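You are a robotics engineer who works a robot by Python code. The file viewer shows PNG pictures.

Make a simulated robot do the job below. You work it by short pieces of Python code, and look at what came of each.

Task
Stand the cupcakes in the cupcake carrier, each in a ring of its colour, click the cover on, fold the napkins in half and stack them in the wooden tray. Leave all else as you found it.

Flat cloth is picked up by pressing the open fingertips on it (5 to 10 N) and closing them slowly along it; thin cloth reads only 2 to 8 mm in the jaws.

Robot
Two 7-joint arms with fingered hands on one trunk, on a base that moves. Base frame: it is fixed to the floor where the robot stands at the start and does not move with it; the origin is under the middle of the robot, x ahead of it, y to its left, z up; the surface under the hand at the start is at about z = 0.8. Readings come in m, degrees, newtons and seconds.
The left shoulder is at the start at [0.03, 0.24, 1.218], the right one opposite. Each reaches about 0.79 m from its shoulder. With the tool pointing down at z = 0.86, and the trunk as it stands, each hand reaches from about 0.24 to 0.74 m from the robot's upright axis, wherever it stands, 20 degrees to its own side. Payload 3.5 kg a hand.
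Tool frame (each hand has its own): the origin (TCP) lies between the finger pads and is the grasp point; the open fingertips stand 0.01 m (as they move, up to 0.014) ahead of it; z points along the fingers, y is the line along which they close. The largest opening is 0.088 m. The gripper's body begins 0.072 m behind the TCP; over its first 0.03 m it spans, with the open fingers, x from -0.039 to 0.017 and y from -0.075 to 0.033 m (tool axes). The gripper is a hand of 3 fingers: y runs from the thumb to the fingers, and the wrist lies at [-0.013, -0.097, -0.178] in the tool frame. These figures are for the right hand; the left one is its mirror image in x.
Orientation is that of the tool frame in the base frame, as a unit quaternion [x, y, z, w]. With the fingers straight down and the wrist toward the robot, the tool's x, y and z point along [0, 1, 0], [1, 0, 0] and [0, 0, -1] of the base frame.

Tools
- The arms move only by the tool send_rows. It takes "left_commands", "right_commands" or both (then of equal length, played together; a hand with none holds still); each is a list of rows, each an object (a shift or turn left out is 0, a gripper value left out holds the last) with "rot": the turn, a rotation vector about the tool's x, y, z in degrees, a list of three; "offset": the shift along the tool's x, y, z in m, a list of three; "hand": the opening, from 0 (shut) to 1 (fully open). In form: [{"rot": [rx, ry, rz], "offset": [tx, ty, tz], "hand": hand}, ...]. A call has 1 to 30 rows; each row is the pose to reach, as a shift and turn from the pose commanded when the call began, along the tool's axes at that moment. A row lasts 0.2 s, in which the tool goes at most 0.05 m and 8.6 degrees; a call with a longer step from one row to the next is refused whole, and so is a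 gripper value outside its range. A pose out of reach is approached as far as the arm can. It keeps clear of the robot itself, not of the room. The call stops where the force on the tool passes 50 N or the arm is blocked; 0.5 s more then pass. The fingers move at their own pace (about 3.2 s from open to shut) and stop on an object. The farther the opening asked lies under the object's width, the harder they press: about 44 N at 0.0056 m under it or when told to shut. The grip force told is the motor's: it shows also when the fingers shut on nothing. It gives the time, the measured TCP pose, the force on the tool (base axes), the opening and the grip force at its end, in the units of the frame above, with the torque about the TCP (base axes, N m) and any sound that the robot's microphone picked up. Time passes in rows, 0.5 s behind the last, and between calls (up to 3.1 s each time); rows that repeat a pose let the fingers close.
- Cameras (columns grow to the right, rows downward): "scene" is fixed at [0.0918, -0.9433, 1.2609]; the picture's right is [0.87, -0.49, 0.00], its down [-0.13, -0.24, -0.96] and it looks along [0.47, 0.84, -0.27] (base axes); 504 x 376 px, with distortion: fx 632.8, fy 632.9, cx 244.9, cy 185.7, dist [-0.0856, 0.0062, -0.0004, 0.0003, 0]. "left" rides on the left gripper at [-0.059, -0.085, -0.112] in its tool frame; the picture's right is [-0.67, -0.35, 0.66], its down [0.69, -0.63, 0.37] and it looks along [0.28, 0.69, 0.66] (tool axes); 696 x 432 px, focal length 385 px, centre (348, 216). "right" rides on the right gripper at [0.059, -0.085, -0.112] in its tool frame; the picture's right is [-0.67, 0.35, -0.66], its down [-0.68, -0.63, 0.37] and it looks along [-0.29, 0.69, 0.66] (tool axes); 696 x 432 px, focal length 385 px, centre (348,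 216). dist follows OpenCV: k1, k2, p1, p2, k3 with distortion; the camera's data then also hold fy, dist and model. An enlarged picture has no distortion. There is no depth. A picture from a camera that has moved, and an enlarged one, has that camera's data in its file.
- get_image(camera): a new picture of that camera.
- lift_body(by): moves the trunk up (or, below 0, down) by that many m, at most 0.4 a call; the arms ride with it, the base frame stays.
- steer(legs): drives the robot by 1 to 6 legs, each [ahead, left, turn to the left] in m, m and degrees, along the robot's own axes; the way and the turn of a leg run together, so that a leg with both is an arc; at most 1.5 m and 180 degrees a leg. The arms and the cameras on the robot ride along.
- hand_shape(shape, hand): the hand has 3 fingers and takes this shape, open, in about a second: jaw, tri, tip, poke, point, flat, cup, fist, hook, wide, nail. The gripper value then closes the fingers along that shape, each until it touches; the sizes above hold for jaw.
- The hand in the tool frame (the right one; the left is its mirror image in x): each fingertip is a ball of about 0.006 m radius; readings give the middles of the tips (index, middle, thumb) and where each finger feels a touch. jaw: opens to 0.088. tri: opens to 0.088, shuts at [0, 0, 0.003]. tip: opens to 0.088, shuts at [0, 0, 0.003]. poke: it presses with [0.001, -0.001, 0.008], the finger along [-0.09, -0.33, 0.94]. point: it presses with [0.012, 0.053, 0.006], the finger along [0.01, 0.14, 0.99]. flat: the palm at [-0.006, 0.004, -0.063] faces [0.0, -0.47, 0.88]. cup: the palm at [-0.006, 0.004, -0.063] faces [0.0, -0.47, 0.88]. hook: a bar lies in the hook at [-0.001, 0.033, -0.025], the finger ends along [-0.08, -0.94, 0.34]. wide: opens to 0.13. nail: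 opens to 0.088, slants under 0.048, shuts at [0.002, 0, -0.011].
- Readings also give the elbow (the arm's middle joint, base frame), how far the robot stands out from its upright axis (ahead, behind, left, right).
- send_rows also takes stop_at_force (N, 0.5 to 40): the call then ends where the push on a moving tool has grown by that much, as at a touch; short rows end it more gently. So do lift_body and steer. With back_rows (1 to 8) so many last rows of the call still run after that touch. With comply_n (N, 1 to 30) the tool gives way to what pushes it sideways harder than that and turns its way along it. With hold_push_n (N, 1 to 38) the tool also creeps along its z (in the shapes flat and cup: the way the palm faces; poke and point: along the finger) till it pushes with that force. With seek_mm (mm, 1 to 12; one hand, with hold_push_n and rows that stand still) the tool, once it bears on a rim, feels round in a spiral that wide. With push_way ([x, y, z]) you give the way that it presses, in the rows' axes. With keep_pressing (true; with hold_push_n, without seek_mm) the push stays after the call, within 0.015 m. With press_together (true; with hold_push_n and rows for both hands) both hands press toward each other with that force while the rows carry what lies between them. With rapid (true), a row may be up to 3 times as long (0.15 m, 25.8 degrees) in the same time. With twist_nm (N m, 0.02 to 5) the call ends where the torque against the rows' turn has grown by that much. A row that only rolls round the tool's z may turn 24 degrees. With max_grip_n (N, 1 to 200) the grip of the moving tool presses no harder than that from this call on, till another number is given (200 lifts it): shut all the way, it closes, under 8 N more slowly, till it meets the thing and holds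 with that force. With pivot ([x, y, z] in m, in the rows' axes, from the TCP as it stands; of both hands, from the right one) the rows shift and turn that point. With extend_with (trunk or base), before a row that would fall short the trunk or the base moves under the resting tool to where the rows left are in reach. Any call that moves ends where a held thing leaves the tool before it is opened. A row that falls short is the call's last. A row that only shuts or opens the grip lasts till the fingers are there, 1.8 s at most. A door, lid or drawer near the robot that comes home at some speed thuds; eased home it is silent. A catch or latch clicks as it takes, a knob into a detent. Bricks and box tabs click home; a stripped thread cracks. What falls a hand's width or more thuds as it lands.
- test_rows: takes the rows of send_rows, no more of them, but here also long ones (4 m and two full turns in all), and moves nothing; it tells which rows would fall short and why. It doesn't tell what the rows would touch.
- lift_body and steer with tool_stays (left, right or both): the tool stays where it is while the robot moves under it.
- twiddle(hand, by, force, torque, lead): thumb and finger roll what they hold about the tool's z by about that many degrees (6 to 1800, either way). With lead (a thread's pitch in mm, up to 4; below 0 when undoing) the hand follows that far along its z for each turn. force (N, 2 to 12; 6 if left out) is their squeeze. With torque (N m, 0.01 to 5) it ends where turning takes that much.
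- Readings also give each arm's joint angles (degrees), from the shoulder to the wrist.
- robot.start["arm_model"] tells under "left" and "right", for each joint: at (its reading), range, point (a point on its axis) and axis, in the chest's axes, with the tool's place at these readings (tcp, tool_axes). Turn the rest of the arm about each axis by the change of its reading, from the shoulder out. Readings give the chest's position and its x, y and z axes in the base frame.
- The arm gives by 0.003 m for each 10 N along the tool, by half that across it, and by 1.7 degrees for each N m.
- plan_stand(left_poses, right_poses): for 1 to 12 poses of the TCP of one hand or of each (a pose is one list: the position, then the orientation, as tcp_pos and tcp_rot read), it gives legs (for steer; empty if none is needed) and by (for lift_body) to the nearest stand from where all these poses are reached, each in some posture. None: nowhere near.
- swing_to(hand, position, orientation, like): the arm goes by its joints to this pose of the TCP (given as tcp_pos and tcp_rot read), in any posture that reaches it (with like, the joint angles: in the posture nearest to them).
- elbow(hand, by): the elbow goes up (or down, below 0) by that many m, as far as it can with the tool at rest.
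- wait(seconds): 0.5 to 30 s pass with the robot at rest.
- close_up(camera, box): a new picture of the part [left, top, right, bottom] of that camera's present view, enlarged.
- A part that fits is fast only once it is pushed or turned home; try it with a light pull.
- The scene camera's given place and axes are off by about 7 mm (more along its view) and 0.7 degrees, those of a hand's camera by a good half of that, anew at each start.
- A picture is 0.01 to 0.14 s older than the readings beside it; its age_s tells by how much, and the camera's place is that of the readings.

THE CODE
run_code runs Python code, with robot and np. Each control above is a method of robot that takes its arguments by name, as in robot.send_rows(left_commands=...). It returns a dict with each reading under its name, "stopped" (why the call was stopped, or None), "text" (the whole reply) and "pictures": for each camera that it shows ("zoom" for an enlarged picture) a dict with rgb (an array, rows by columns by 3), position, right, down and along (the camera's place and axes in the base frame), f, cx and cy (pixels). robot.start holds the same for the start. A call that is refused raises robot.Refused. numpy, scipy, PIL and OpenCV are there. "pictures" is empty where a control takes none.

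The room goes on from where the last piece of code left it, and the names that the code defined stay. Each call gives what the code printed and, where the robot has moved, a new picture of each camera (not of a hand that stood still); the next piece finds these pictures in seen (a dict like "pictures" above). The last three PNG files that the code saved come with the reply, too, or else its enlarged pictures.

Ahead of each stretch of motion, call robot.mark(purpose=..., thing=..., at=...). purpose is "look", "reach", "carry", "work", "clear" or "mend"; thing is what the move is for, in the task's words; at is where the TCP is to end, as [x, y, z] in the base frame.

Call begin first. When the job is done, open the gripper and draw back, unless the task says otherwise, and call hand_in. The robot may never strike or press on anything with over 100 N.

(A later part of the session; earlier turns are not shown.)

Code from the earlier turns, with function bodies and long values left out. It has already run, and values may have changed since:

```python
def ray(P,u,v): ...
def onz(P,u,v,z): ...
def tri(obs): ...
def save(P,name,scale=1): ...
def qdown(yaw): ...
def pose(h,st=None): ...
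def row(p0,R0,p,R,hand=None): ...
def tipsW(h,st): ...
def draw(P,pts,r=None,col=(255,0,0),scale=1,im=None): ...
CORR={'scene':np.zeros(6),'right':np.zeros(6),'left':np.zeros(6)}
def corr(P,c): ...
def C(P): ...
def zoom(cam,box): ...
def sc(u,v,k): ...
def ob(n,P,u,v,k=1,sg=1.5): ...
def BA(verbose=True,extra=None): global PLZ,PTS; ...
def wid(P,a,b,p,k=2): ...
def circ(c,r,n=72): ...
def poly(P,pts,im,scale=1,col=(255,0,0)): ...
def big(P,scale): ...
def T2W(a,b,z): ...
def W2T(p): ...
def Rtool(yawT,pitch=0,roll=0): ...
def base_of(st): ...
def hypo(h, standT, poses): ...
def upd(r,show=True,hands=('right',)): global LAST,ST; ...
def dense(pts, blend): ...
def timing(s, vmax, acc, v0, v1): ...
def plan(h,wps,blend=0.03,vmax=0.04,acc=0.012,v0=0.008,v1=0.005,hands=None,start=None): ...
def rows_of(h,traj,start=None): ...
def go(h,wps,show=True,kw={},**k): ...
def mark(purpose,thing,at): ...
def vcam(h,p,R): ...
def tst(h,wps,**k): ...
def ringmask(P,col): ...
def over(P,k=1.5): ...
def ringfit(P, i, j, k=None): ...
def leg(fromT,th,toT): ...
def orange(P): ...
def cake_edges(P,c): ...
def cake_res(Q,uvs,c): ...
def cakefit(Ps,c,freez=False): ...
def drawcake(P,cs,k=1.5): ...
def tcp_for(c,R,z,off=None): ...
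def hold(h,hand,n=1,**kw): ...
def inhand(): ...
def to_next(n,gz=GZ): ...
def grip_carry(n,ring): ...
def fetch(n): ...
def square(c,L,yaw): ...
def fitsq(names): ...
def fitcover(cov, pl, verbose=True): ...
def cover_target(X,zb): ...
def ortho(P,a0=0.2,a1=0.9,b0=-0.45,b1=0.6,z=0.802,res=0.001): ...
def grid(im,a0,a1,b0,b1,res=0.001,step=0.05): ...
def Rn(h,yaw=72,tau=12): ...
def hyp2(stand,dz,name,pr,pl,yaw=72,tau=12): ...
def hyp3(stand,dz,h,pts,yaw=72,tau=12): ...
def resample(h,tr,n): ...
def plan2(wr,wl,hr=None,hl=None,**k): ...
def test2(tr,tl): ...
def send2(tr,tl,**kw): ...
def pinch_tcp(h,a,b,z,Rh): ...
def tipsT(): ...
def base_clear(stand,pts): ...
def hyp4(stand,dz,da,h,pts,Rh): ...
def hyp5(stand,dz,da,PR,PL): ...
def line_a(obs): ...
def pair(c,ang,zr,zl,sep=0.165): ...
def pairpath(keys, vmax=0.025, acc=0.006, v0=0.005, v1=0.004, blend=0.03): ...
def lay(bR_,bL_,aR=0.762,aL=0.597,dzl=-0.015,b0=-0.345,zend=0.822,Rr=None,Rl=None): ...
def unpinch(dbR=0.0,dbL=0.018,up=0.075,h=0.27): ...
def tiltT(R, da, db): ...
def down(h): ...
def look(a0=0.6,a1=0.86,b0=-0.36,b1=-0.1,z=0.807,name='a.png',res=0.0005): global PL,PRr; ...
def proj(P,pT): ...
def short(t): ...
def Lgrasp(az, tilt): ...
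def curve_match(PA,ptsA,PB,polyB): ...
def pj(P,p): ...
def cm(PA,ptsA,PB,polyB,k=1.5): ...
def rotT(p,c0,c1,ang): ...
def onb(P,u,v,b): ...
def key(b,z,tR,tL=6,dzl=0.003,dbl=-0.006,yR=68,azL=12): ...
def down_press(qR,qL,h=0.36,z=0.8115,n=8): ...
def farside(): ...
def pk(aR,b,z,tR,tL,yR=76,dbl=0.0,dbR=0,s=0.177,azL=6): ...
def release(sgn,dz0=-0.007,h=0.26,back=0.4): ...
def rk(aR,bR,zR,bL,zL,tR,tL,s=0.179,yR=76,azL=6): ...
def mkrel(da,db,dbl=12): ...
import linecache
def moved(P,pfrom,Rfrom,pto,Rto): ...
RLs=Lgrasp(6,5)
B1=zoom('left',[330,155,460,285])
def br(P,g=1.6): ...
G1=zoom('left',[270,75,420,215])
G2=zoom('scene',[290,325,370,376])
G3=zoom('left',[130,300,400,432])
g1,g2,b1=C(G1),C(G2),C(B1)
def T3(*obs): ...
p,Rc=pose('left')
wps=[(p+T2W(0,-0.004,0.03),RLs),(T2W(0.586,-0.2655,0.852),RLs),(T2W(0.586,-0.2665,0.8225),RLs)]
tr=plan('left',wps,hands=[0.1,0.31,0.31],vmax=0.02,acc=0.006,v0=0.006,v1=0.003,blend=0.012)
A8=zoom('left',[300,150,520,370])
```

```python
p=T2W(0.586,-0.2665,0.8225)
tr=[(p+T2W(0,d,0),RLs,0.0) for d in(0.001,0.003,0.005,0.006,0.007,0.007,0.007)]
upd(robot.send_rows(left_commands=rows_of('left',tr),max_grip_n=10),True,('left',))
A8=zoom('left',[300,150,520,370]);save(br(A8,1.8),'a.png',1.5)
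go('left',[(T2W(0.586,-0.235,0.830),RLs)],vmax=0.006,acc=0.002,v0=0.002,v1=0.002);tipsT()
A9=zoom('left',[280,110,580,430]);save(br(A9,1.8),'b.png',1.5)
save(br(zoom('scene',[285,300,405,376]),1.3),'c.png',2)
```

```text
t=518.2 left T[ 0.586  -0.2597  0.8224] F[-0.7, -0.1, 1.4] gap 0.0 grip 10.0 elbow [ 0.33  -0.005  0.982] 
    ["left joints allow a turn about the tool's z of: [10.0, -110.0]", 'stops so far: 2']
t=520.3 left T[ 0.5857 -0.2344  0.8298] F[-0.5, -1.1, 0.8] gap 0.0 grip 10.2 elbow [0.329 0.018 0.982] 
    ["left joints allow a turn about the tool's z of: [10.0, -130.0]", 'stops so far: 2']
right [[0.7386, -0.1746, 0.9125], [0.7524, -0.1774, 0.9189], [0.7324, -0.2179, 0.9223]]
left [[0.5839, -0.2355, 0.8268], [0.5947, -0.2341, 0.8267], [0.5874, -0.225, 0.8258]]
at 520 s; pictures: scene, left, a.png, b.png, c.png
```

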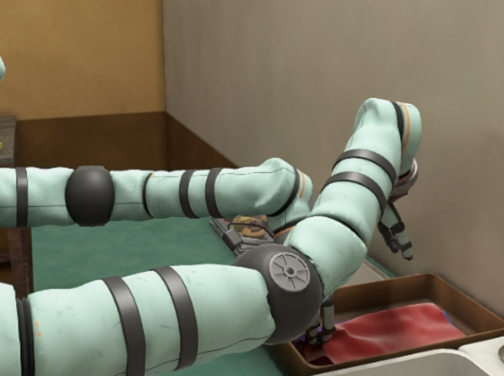

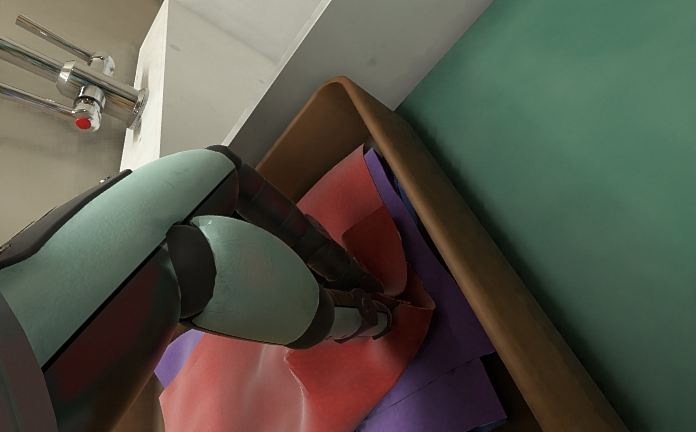

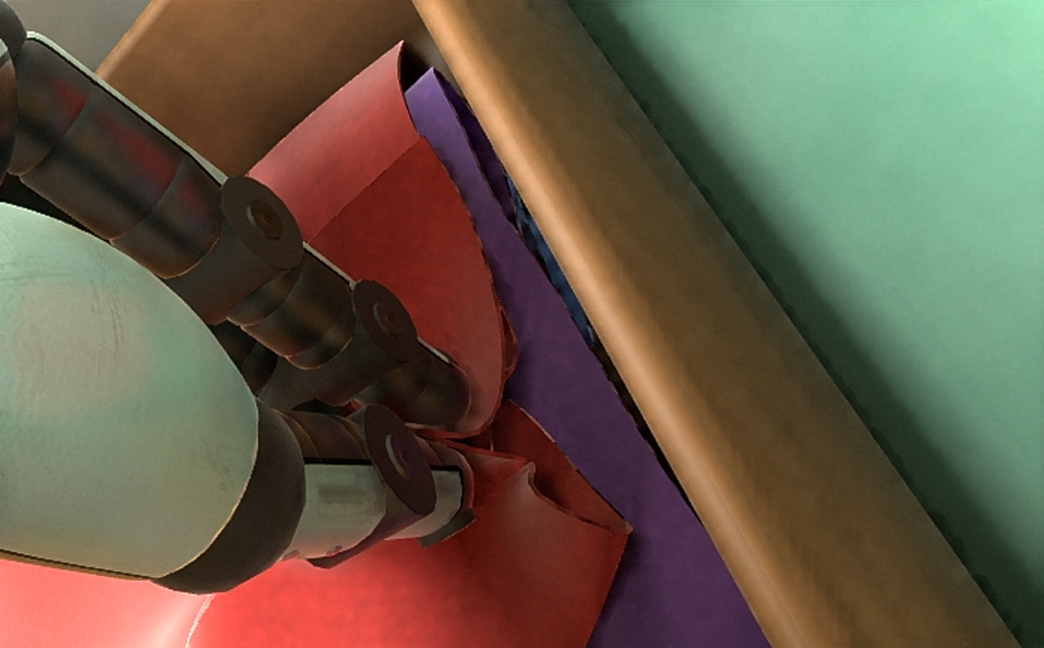

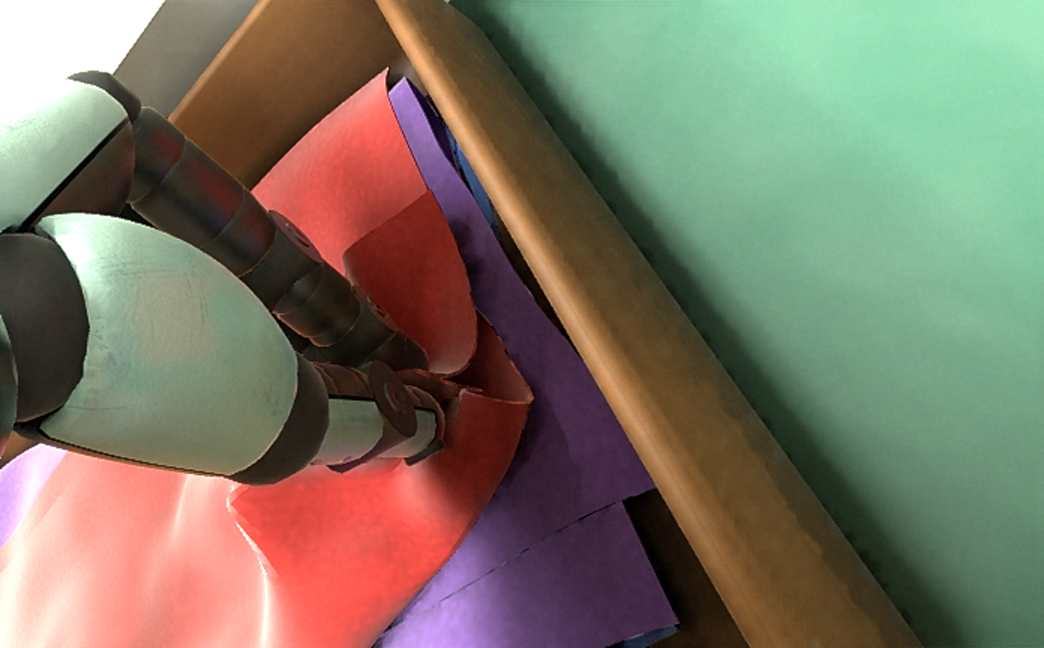

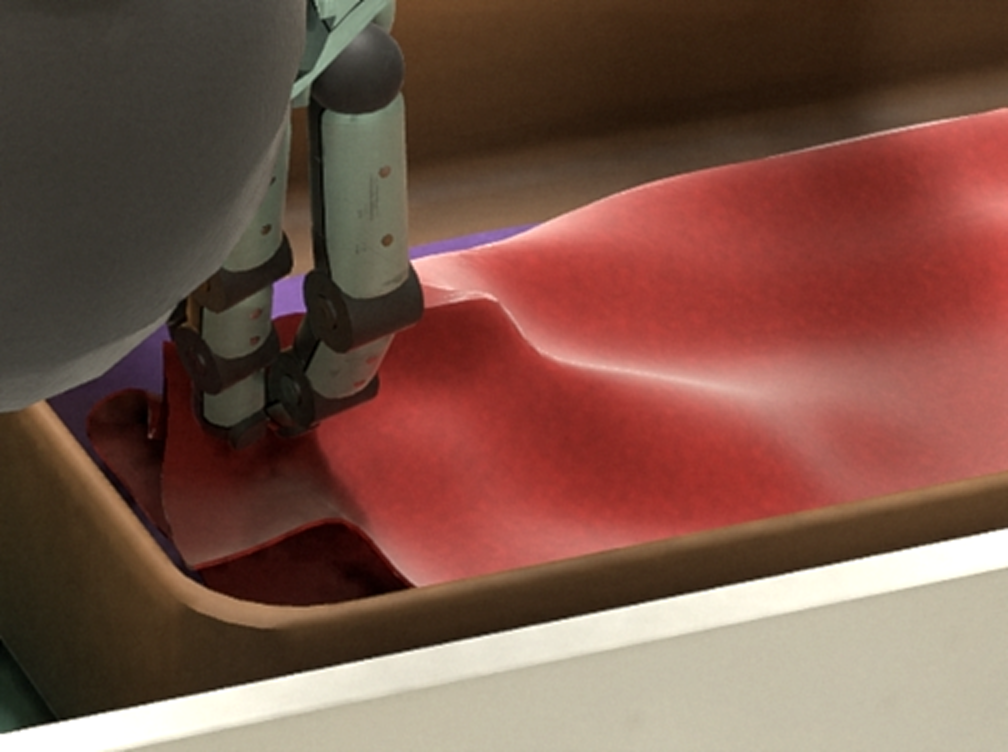

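```python
H1=zoom('left',[310,130,470,380]);save(br(H1,2.0),'a.png',2)
H2=zoom('scene',[290,320,370,376]);save(br(H2,1.8),'b.png',2)
look(0.52,0.86,-0.36,-0.1,z=0.818,res=0.0006,name='c.png')
```

```text
at 520 s; pictures: a.png, b.png, c.png
```

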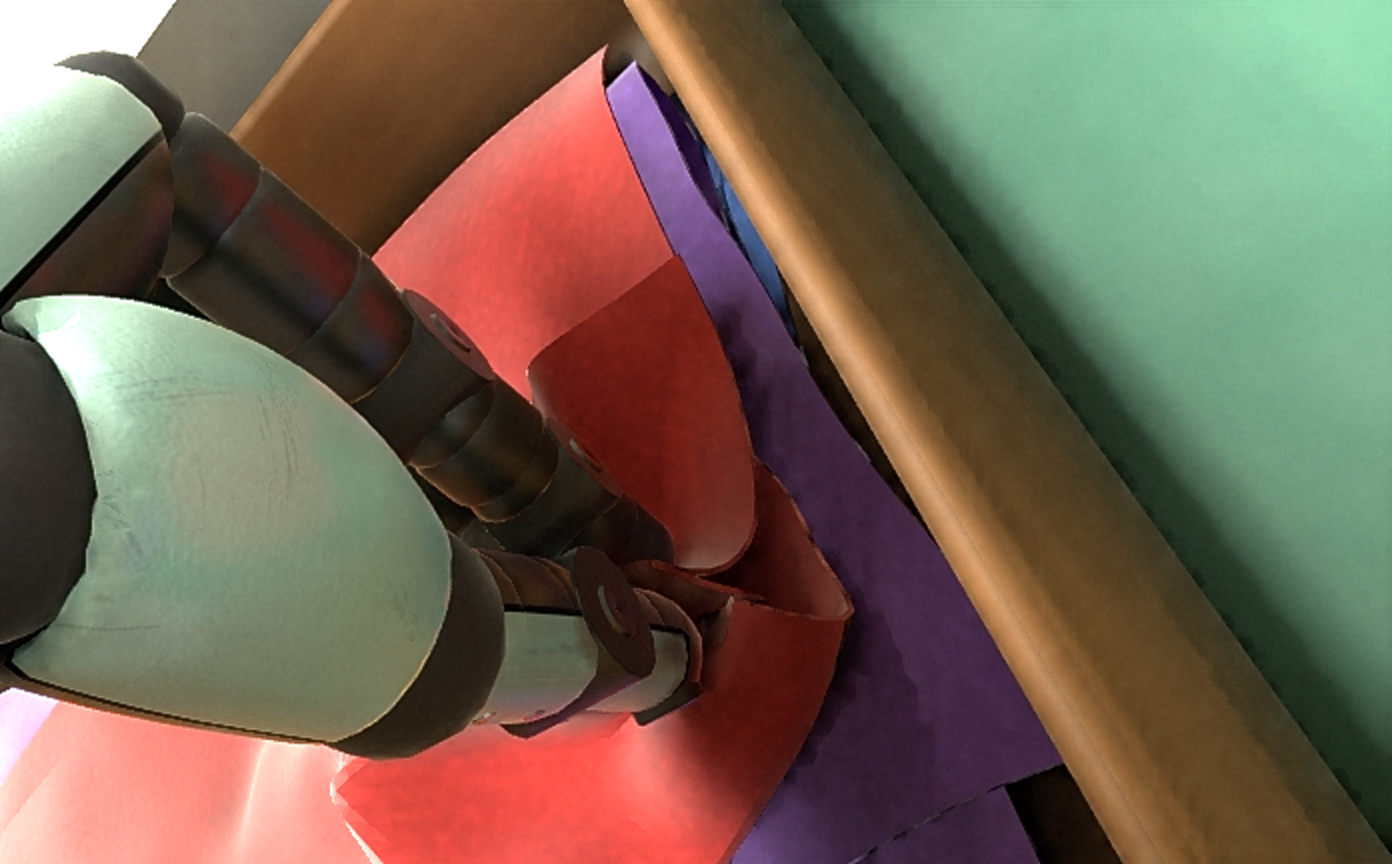

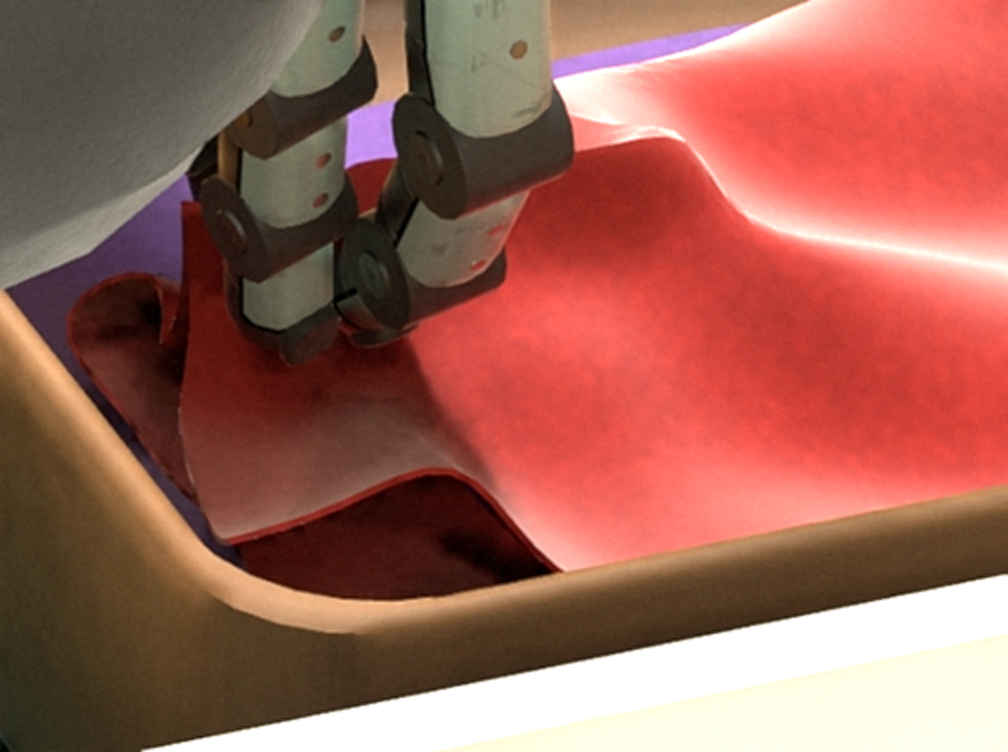

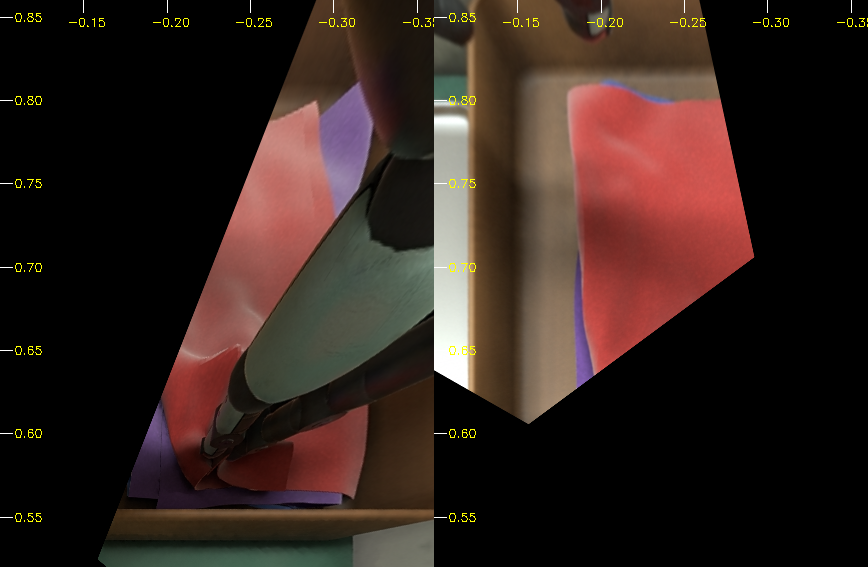

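```python
h1,h2=C(H1),C(H2);a8=C(A8)
print('ruck top',T3((h1,*sc(653,562,2)),(h2,*sc(183,202,2))))
print('top corner',T3((h1,*sc(679,255,2)),(h2,*sc(222,543,2))))
print('arch',T3((h1,*sc(530,370,2)),(h2,*sc(440,470,2))))
print('apex',T3((h1,*sc(851,612,2)),(h2,*sc(80,300,2))),T3((h1,*sc(851,612,2)),(h2,*sc(68,325,2))))
print('kink',T3((h1,*sc(731,598,2)),(h2,*sc(160,282,2))),T3((h1,*sc(765,600,2)),(h2,*sc(168,345,2))))
print('right leg bend',T3((h1,*sc(752,540,2)),(h2,*sc(180,405,2))))
for z in(0.82,0.825,0.83,0.835):print(z,W2T(onz(h1,*sc(607,45,2),z)).round(4),W2T(onz(a8,*sc(402,41,1.5),z)).round(4),W2T(onz(a8,*sc(420,137,1.5),z)).round(4))
print('bottom corner',T3((h1,*sc(607,45,2)),(a8,*sc(402,41,1.5))))
print('apex at closing',[W2T(onz(a8,*sc(630,530,1.5),z)).round(4).tolist() for z in(0.81,0.815)])
src=''.join(linecache.cache['code156'][2]);print(src[:600])
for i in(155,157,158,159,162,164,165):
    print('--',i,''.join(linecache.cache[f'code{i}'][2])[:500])
```

```text
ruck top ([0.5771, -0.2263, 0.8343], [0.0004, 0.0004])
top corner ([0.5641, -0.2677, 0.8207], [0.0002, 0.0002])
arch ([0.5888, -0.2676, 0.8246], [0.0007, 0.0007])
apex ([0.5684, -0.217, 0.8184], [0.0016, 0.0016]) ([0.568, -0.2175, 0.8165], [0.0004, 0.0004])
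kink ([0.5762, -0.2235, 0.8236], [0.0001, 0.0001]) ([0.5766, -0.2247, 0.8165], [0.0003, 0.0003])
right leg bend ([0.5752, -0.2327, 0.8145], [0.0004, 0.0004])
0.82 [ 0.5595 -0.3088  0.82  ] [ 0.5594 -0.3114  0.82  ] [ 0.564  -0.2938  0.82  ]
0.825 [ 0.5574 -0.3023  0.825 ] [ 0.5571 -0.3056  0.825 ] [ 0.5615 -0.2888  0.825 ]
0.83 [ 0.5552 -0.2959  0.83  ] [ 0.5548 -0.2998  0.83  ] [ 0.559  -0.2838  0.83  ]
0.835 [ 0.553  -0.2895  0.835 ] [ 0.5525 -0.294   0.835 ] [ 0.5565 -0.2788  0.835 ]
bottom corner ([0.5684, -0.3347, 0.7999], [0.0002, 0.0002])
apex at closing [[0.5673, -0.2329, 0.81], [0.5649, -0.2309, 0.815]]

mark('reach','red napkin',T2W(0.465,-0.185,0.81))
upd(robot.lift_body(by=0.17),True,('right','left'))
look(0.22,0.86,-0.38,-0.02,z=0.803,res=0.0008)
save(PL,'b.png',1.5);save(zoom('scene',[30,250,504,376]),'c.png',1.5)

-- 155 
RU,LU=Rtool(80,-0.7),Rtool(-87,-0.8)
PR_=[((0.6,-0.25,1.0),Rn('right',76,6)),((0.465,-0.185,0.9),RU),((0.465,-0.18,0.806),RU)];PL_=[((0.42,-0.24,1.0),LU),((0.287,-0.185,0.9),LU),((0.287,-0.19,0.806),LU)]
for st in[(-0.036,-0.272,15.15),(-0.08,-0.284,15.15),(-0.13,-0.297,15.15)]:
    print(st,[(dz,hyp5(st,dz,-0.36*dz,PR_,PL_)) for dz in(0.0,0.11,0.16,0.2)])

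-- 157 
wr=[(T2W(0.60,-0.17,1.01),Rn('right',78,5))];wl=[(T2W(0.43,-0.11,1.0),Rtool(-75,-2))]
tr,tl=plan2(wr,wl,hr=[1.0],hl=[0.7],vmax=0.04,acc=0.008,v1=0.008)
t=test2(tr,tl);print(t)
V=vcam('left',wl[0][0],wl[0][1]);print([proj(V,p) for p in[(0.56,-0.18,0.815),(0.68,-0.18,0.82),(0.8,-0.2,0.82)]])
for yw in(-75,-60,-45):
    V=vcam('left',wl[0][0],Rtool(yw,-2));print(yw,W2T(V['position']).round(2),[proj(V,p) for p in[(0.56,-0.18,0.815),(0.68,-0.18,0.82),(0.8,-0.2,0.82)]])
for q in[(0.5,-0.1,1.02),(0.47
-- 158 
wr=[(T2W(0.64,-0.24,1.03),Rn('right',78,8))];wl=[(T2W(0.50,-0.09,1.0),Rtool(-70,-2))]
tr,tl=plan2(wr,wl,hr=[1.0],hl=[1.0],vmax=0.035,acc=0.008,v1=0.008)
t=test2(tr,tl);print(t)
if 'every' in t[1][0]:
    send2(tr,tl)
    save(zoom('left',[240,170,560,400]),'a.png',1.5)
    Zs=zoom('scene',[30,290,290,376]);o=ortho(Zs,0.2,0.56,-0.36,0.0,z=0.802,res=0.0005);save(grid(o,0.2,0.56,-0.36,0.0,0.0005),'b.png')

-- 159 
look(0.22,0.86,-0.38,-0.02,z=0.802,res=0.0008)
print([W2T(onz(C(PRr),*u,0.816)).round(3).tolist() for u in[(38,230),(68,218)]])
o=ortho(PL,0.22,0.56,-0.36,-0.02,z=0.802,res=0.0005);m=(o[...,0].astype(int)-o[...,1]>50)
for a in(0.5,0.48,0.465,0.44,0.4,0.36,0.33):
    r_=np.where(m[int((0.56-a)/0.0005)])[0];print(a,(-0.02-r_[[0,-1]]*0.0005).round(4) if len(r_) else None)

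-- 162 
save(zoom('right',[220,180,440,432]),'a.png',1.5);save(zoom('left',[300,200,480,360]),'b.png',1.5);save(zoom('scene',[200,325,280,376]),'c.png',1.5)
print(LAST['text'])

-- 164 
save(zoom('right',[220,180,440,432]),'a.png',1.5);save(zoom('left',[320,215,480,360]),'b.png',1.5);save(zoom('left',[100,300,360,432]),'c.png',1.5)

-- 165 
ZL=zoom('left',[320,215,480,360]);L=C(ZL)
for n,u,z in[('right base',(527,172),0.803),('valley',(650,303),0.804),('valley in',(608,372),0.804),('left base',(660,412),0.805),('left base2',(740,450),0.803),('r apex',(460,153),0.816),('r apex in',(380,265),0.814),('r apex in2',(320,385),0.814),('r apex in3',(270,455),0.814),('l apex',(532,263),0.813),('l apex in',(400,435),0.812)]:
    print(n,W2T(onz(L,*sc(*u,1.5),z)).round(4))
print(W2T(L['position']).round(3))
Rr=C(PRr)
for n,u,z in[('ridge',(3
at 520 s; pictures: none, as the robot has not moved
```

```python
go('left',[(T2W(0.590,-0.213,0.853),RLs)],vmax=0.008,acc=0.003,v0=0.003,v1=0.003);tipsT()
H1=zoom('left',[310,130,520,400]);save(br(H1,1.8),'a.png',2)
H2=zoom('scene',[280,300,400,376]);save(br(H2,1.5),'b.png',2)
look(0.52,0.86,-0.36,-0.1,z=0.818,res=0.0006,name='c.png')
```

```text
t=521.8 left T[ 0.5902 -0.213   0.8528] F[-0.4, 0.0, -0.9] gap 0.0 grip 10.6 elbow [0.328 0.029 0.994] 
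    ["left joints allow a turn about the tool's z of: [10.0, -130.0]", 'stops so far: 2']
right [[0.7387, -0.1746, 0.9125], [0.7525, -0.1774, 0.9189], [0.7325, -0.2179, 0.9223]]
left [[0.5884, -0.2141, 0.8498], [0.5992, -0.2128, 0.8497], [0.5919, -0.2036, 0.8488]]
at 522 s; pictures: scene, left, a.png, b.png, c.png
```

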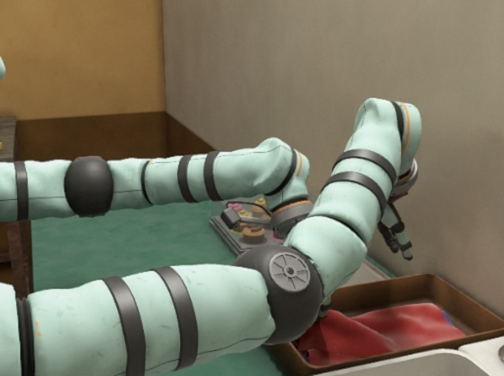

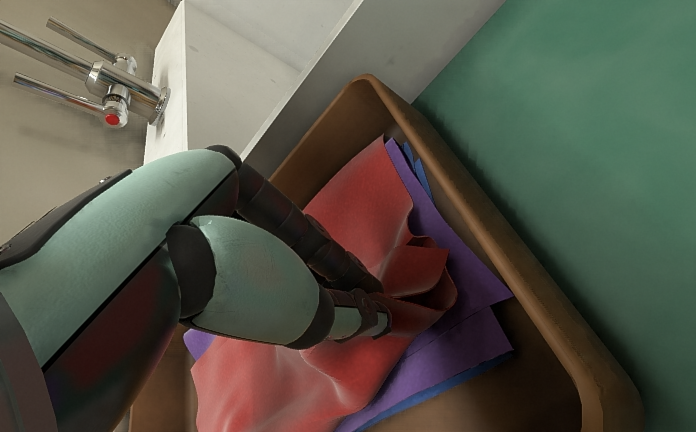

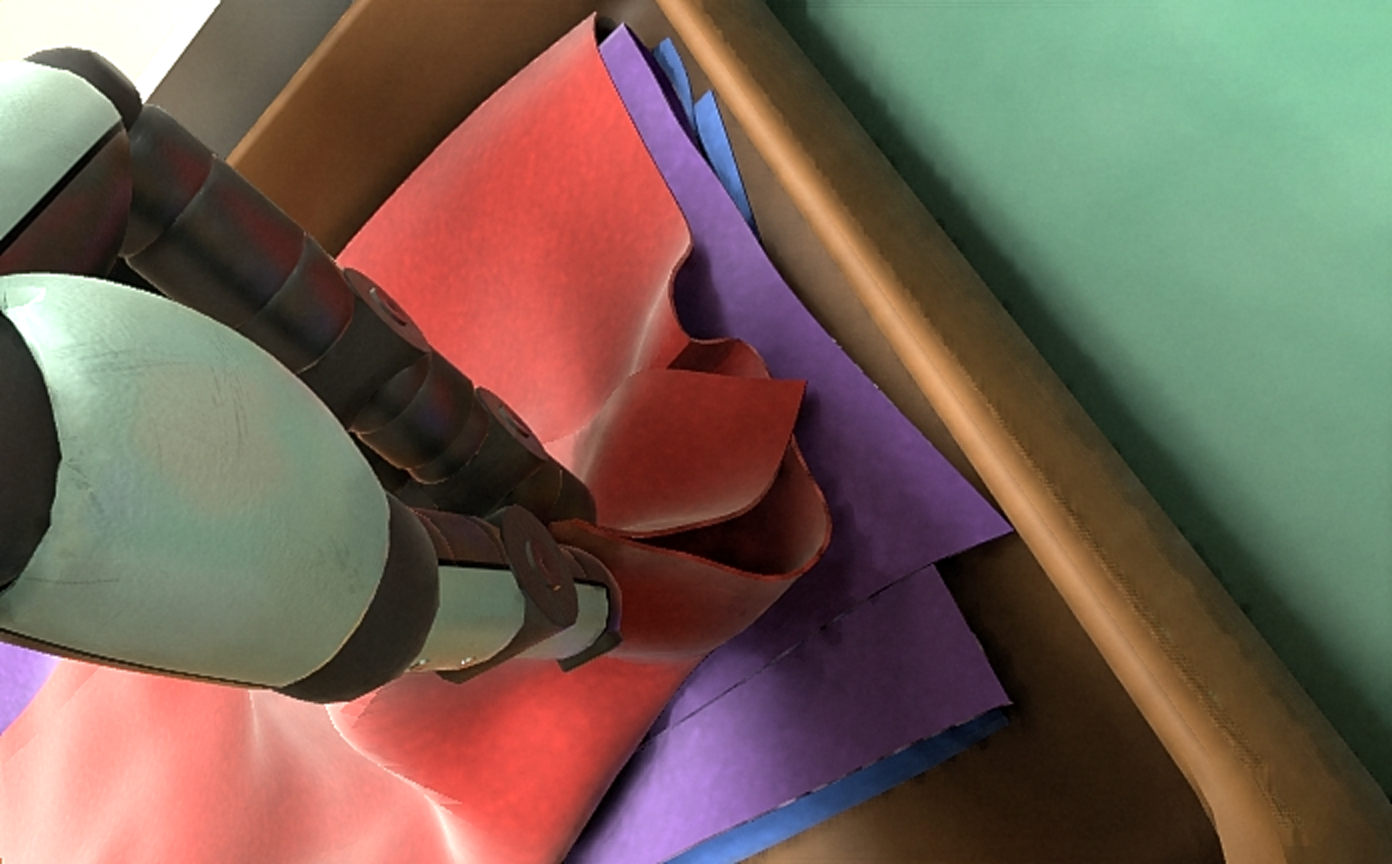

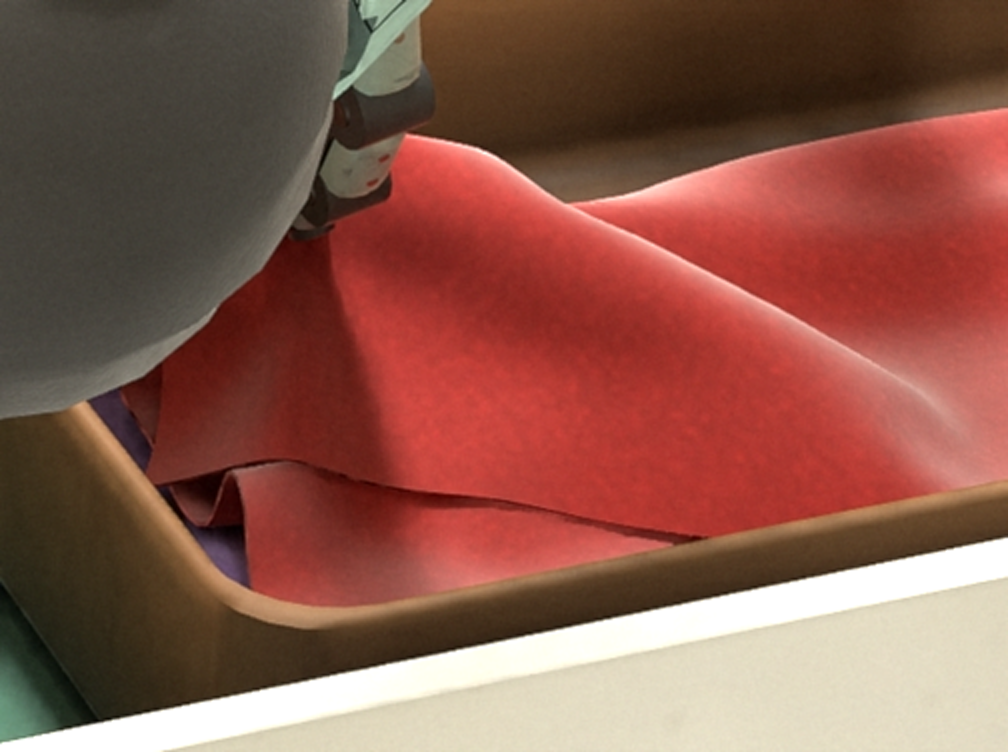

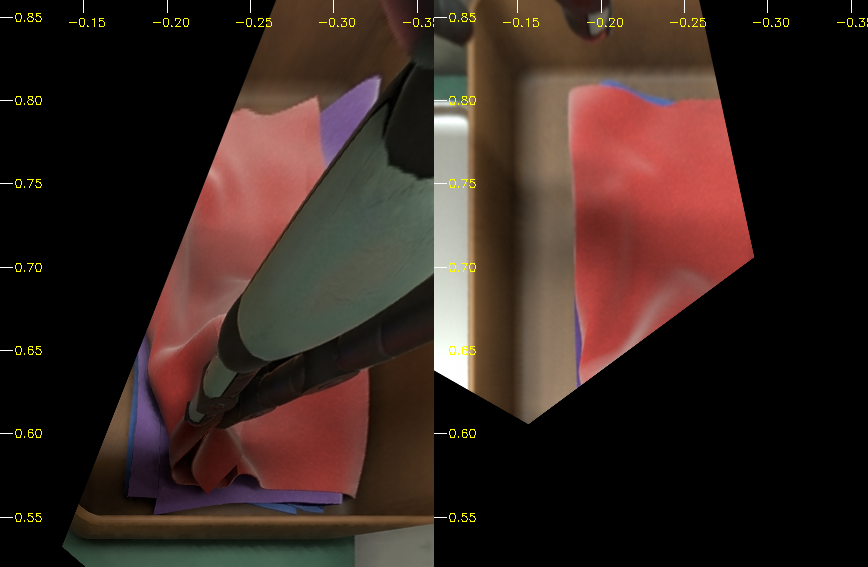

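```python
go('left',[(T2W(0.592,-0.183,0.856),RLs)],vmax=0.008,acc=0.003,v0=0.003,v1=0.003);tipsT()
H1=zoom('left',[310,110,520,400]);save(br(H1,1.6),'a.png',2)
H2=zoom('scene',[280,300,400,376]);save(br(H2,1.5),'b.png',2)
look(0.52,0.86,-0.36,-0.1,z=0.818,res=0.0006,name='c.png')
```

```text
t=523.4 left T[ 0.5919 -0.1827  0.8562] F[-0.5, 0.2, 0.3] gap 0.0 grip 9.7 elbow [0.325 0.049 0.993] 
    ["left joints allow a turn about the tool's z of: [20.0, -150.0]", 'stops so far: 2']
right [[0.7387, -0.1745, 0.9126], [0.7525, -0.1773, 0.919], [0.7325, -0.2178, 0.9224]]
left [[0.5902, -0.1838, 0.8532], [0.6009, -0.1825, 0.8531], [0.5936, -0.1733, 0.8522]]
at 523 s; pictures: scene, left, a.png, b.png, c.png
```

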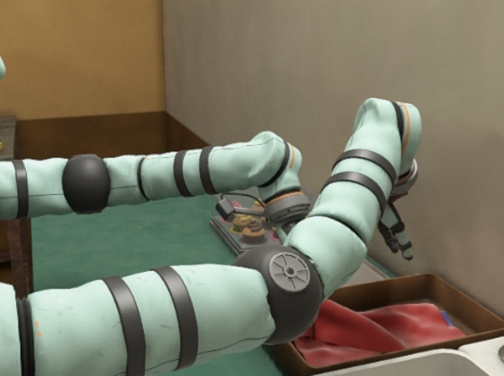

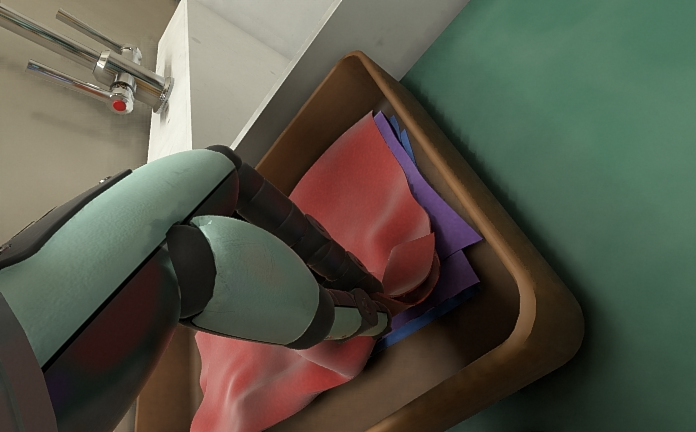

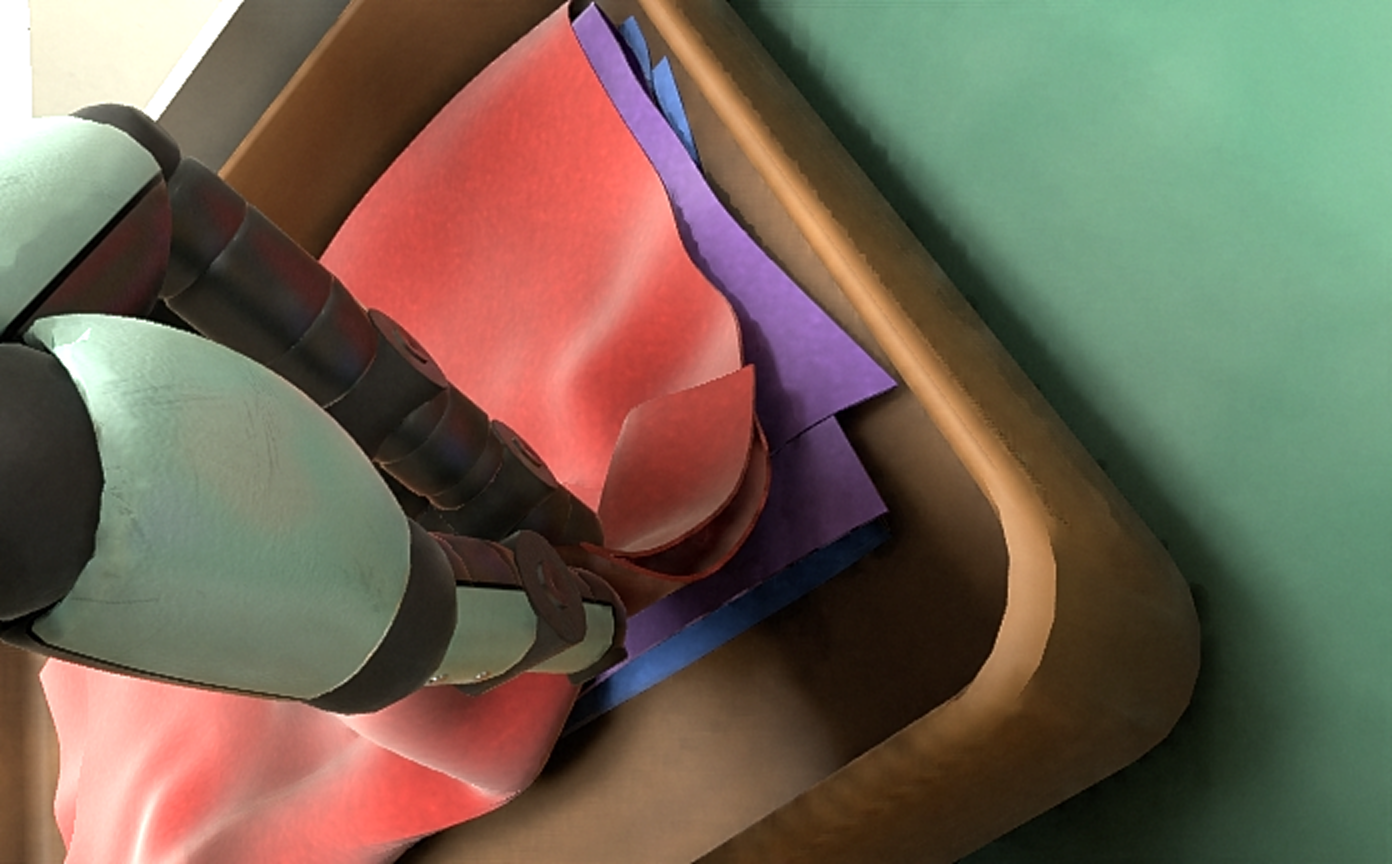

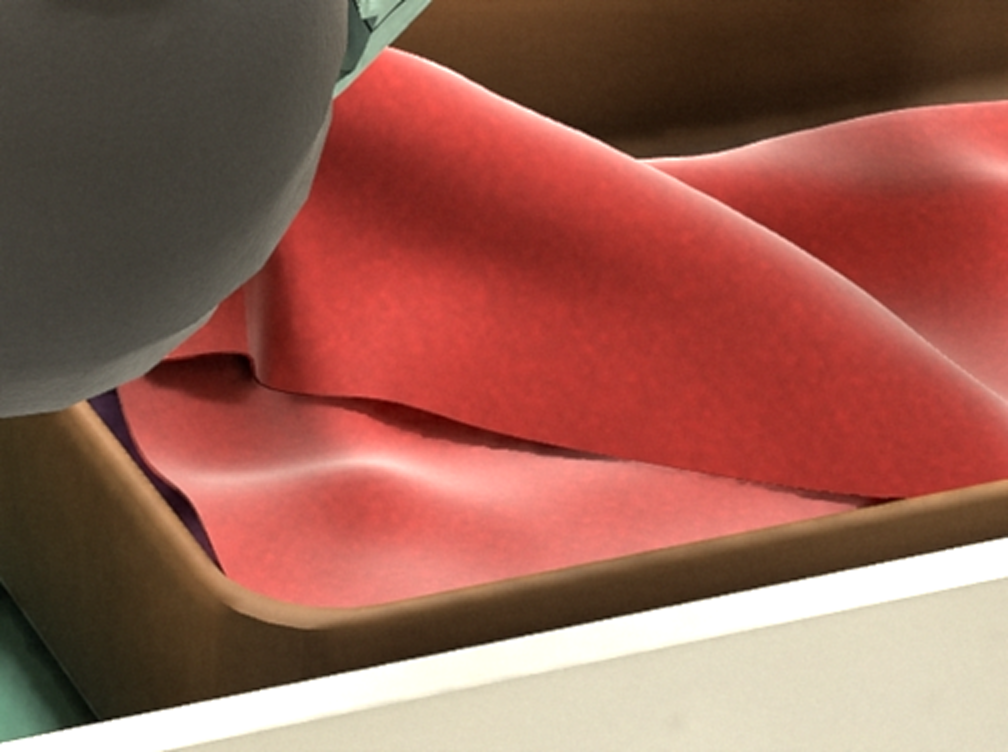

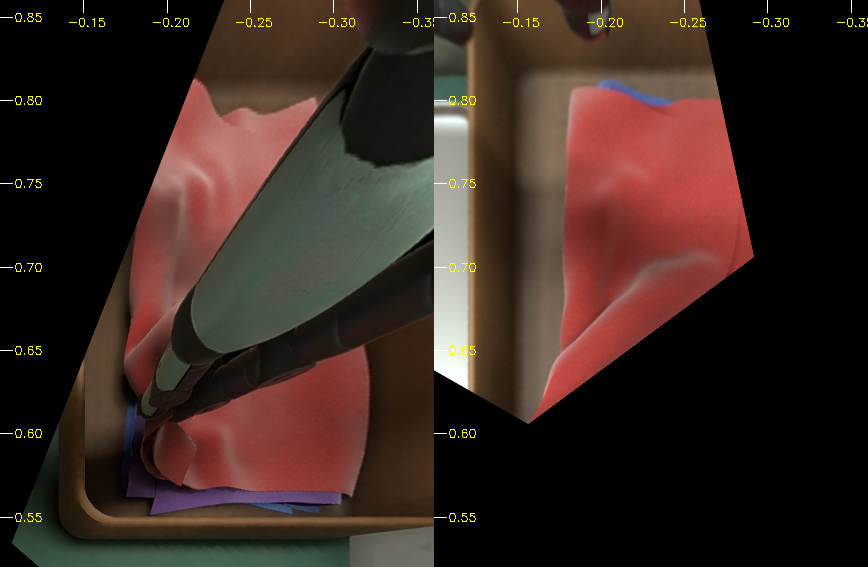

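```python
wps=[(T2W(0.593,-0.186,0.869),RLs),(T2W(0.592,-0.235,0.882),tiltT(RLs,0,12)),(T2W(0.588,-0.278,0.871),tiltT(RLs,0,22))]
k=dict(vmax=0.012,acc=0.004,v0=0.004,v1=0.003,blend=0.015)
t=tst('left',wps,**k);print(t);assert 'every row' in t[1]
mark('work','red napkin',T2W(0.586,-0.258,0.824))
go('left',wps,**k);tipsT()
H1=zoom('left',[290,150,520,420]);save(br(H1,1.6),'a.png',2)
H2=zoom('scene',[280,300,400,376]);save(br(H2,1.5),'b.png',2)
look(0.52,0.86,-0.36,-0.1,z=0.822,res=0.0006,name='c.png')
```

```text
(14, 'every row is in reach')
t=526.5 left T[ 0.5882 -0.2781  0.8713] F[1.0, 0.6, 1.9] gap 0.0 grip 9.8 elbow [0.324 0.019 0.959] 
    ["left joints allow a turn about the tool's z of: [20.0, -100.0]", 'stops so far: 2']
right [[0.7387, -0.1746, 0.9125], [0.7525, -0.1774, 0.9189], [0.7325, -0.2179, 0.9223]]
left [[0.5865, -0.2802, 0.869], [0.5972, -0.2791, 0.8683], [0.5893, -0.2711, 0.8648]]
at 528 s; pictures: scene, left, a.png, b.png, c.png
```

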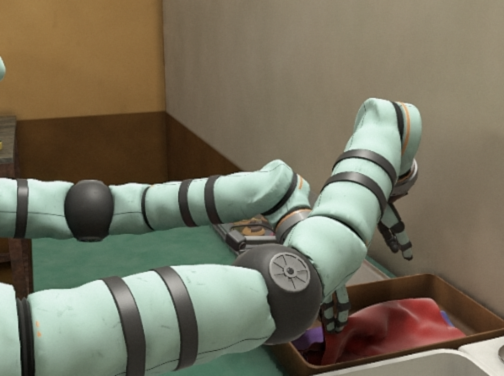

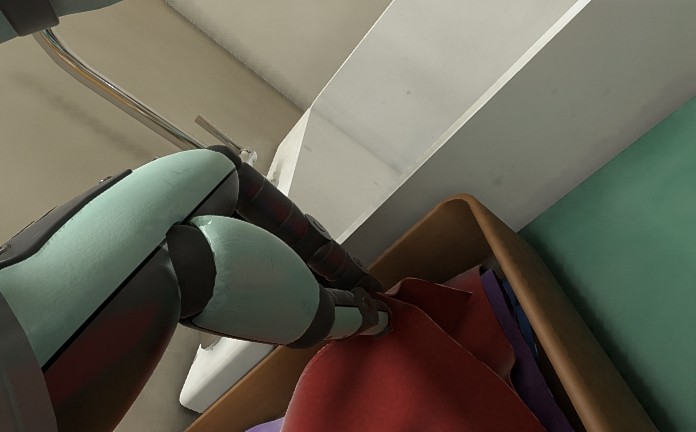

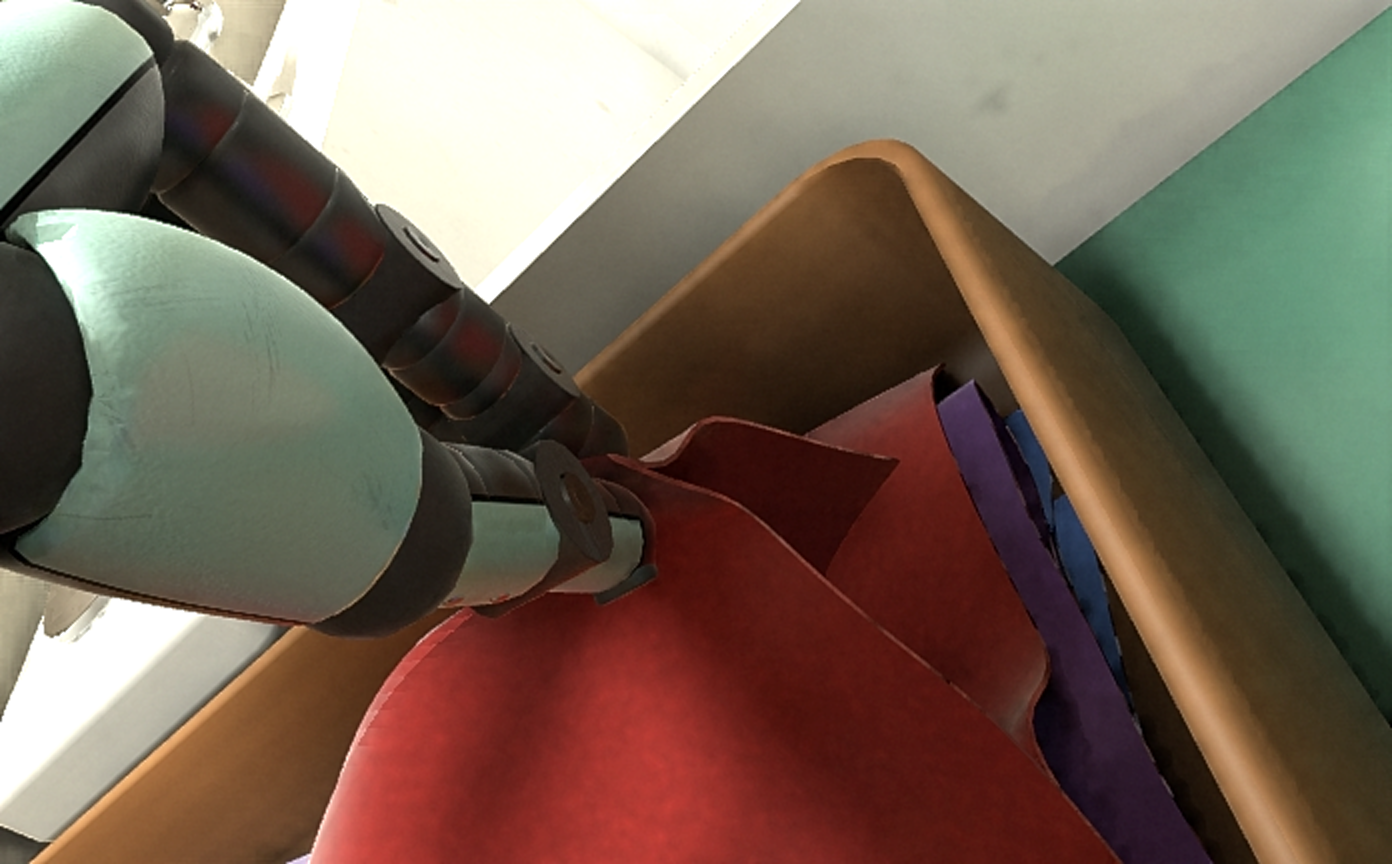

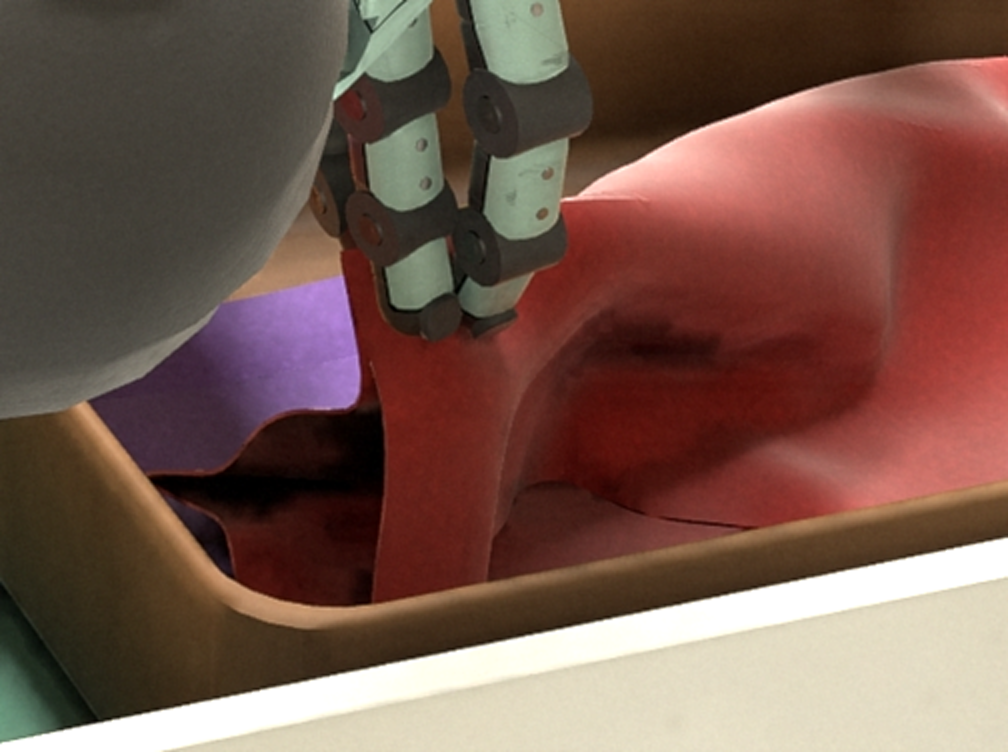

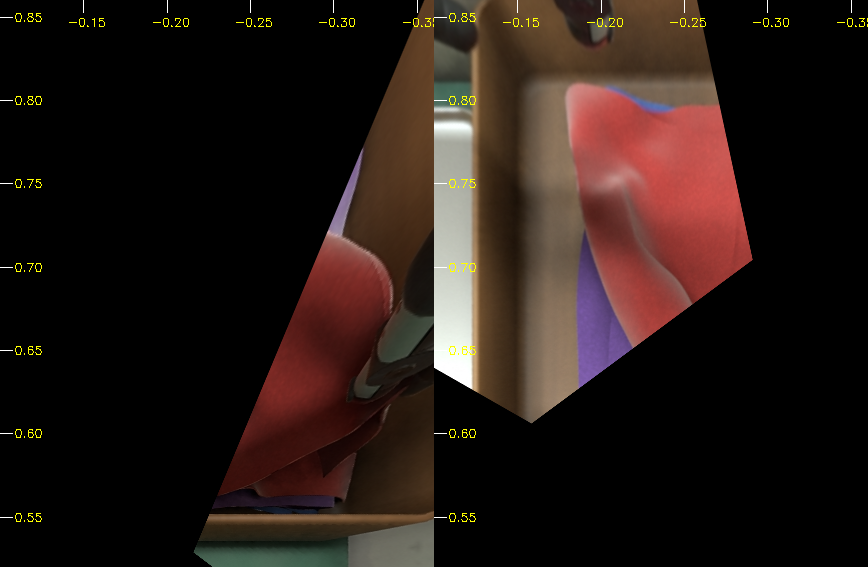

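```python
h1,h2=C(H1),C(H2)
for z in(0.82,0.825,0.83,0.835):print(z,'top',W2T(onz(h1,*sc(897,459,2),z)).round(4),'bottom',W2T(onz(h1,*sc(941,366,2),z)).round(4))
print('bend',T3((h1,*sc(710,418,2)),(h2,*sc(383,410,2))),T3((h1,*sc(710,418,2)),(h2,*sc(372,365,2))))
for u,v in[(488,580),(497,530),(520,492),(560,483),(640,515),(750,527),(150,476),(228,530)]:
    print(u,v,[W2T(onz(h2,*sc(u,v,2),z)).round(3).tolist() for z in(0.818,0.825)])
save(br(zoom('scene',[290,280,504,376]),1.2),'a.png',2)
save(br(zoom('left',[400,250,560,432]),1.8),'b.png',1.5)
```

```text
0.82 top [ 0.5719 -0.2982  0.82  ] bottom [ 0.56   -0.3081  0.82  ]
0.825 top [ 0.5694 -0.2928  0.825 ] bottom [ 0.558  -0.3024  0.825 ]
0.83 top [ 0.567  -0.2874  0.83  ] bottom [ 0.5561 -0.2966  0.83  ]
0.835 top [ 0.5645 -0.2821  0.835 ] bottom [ 0.5541 -0.2908  0.835 ]
bend ([0.5783, -0.2868, 0.8552], [0.001, 0.001]) ([0.5771, -0.2825, 0.8594], [0.0025, 0.0025])
488 580 [[0.602, -0.279, 0.818], [0.596, -0.289, 0.825]]
497 530 [[0.609, -0.267, 0.818], [0.604, -0.277, 0.825]]
520 492 [[0.618, -0.258, 0.818], [0.612, -0.269, 0.825]]
560 483 [[0.625, -0.258, 0.818], [0.619, -0.268, 0.825]]
640 515 [[0.632, -0.27, 0.818], [0.627, -0.28, 0.825]]
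750 527 [[0.647, -0.279, 0.818], [0.641, -0.289, 0.825]]
150 476 [[0.565, -0.235, 0.818], [0.56, -0.246, 0.825]]
228 530 [[0.57, -0.254, 0.818], [0.565, -0.264, 0.825]]
at 531 s; pictures: a.png, b.png
```

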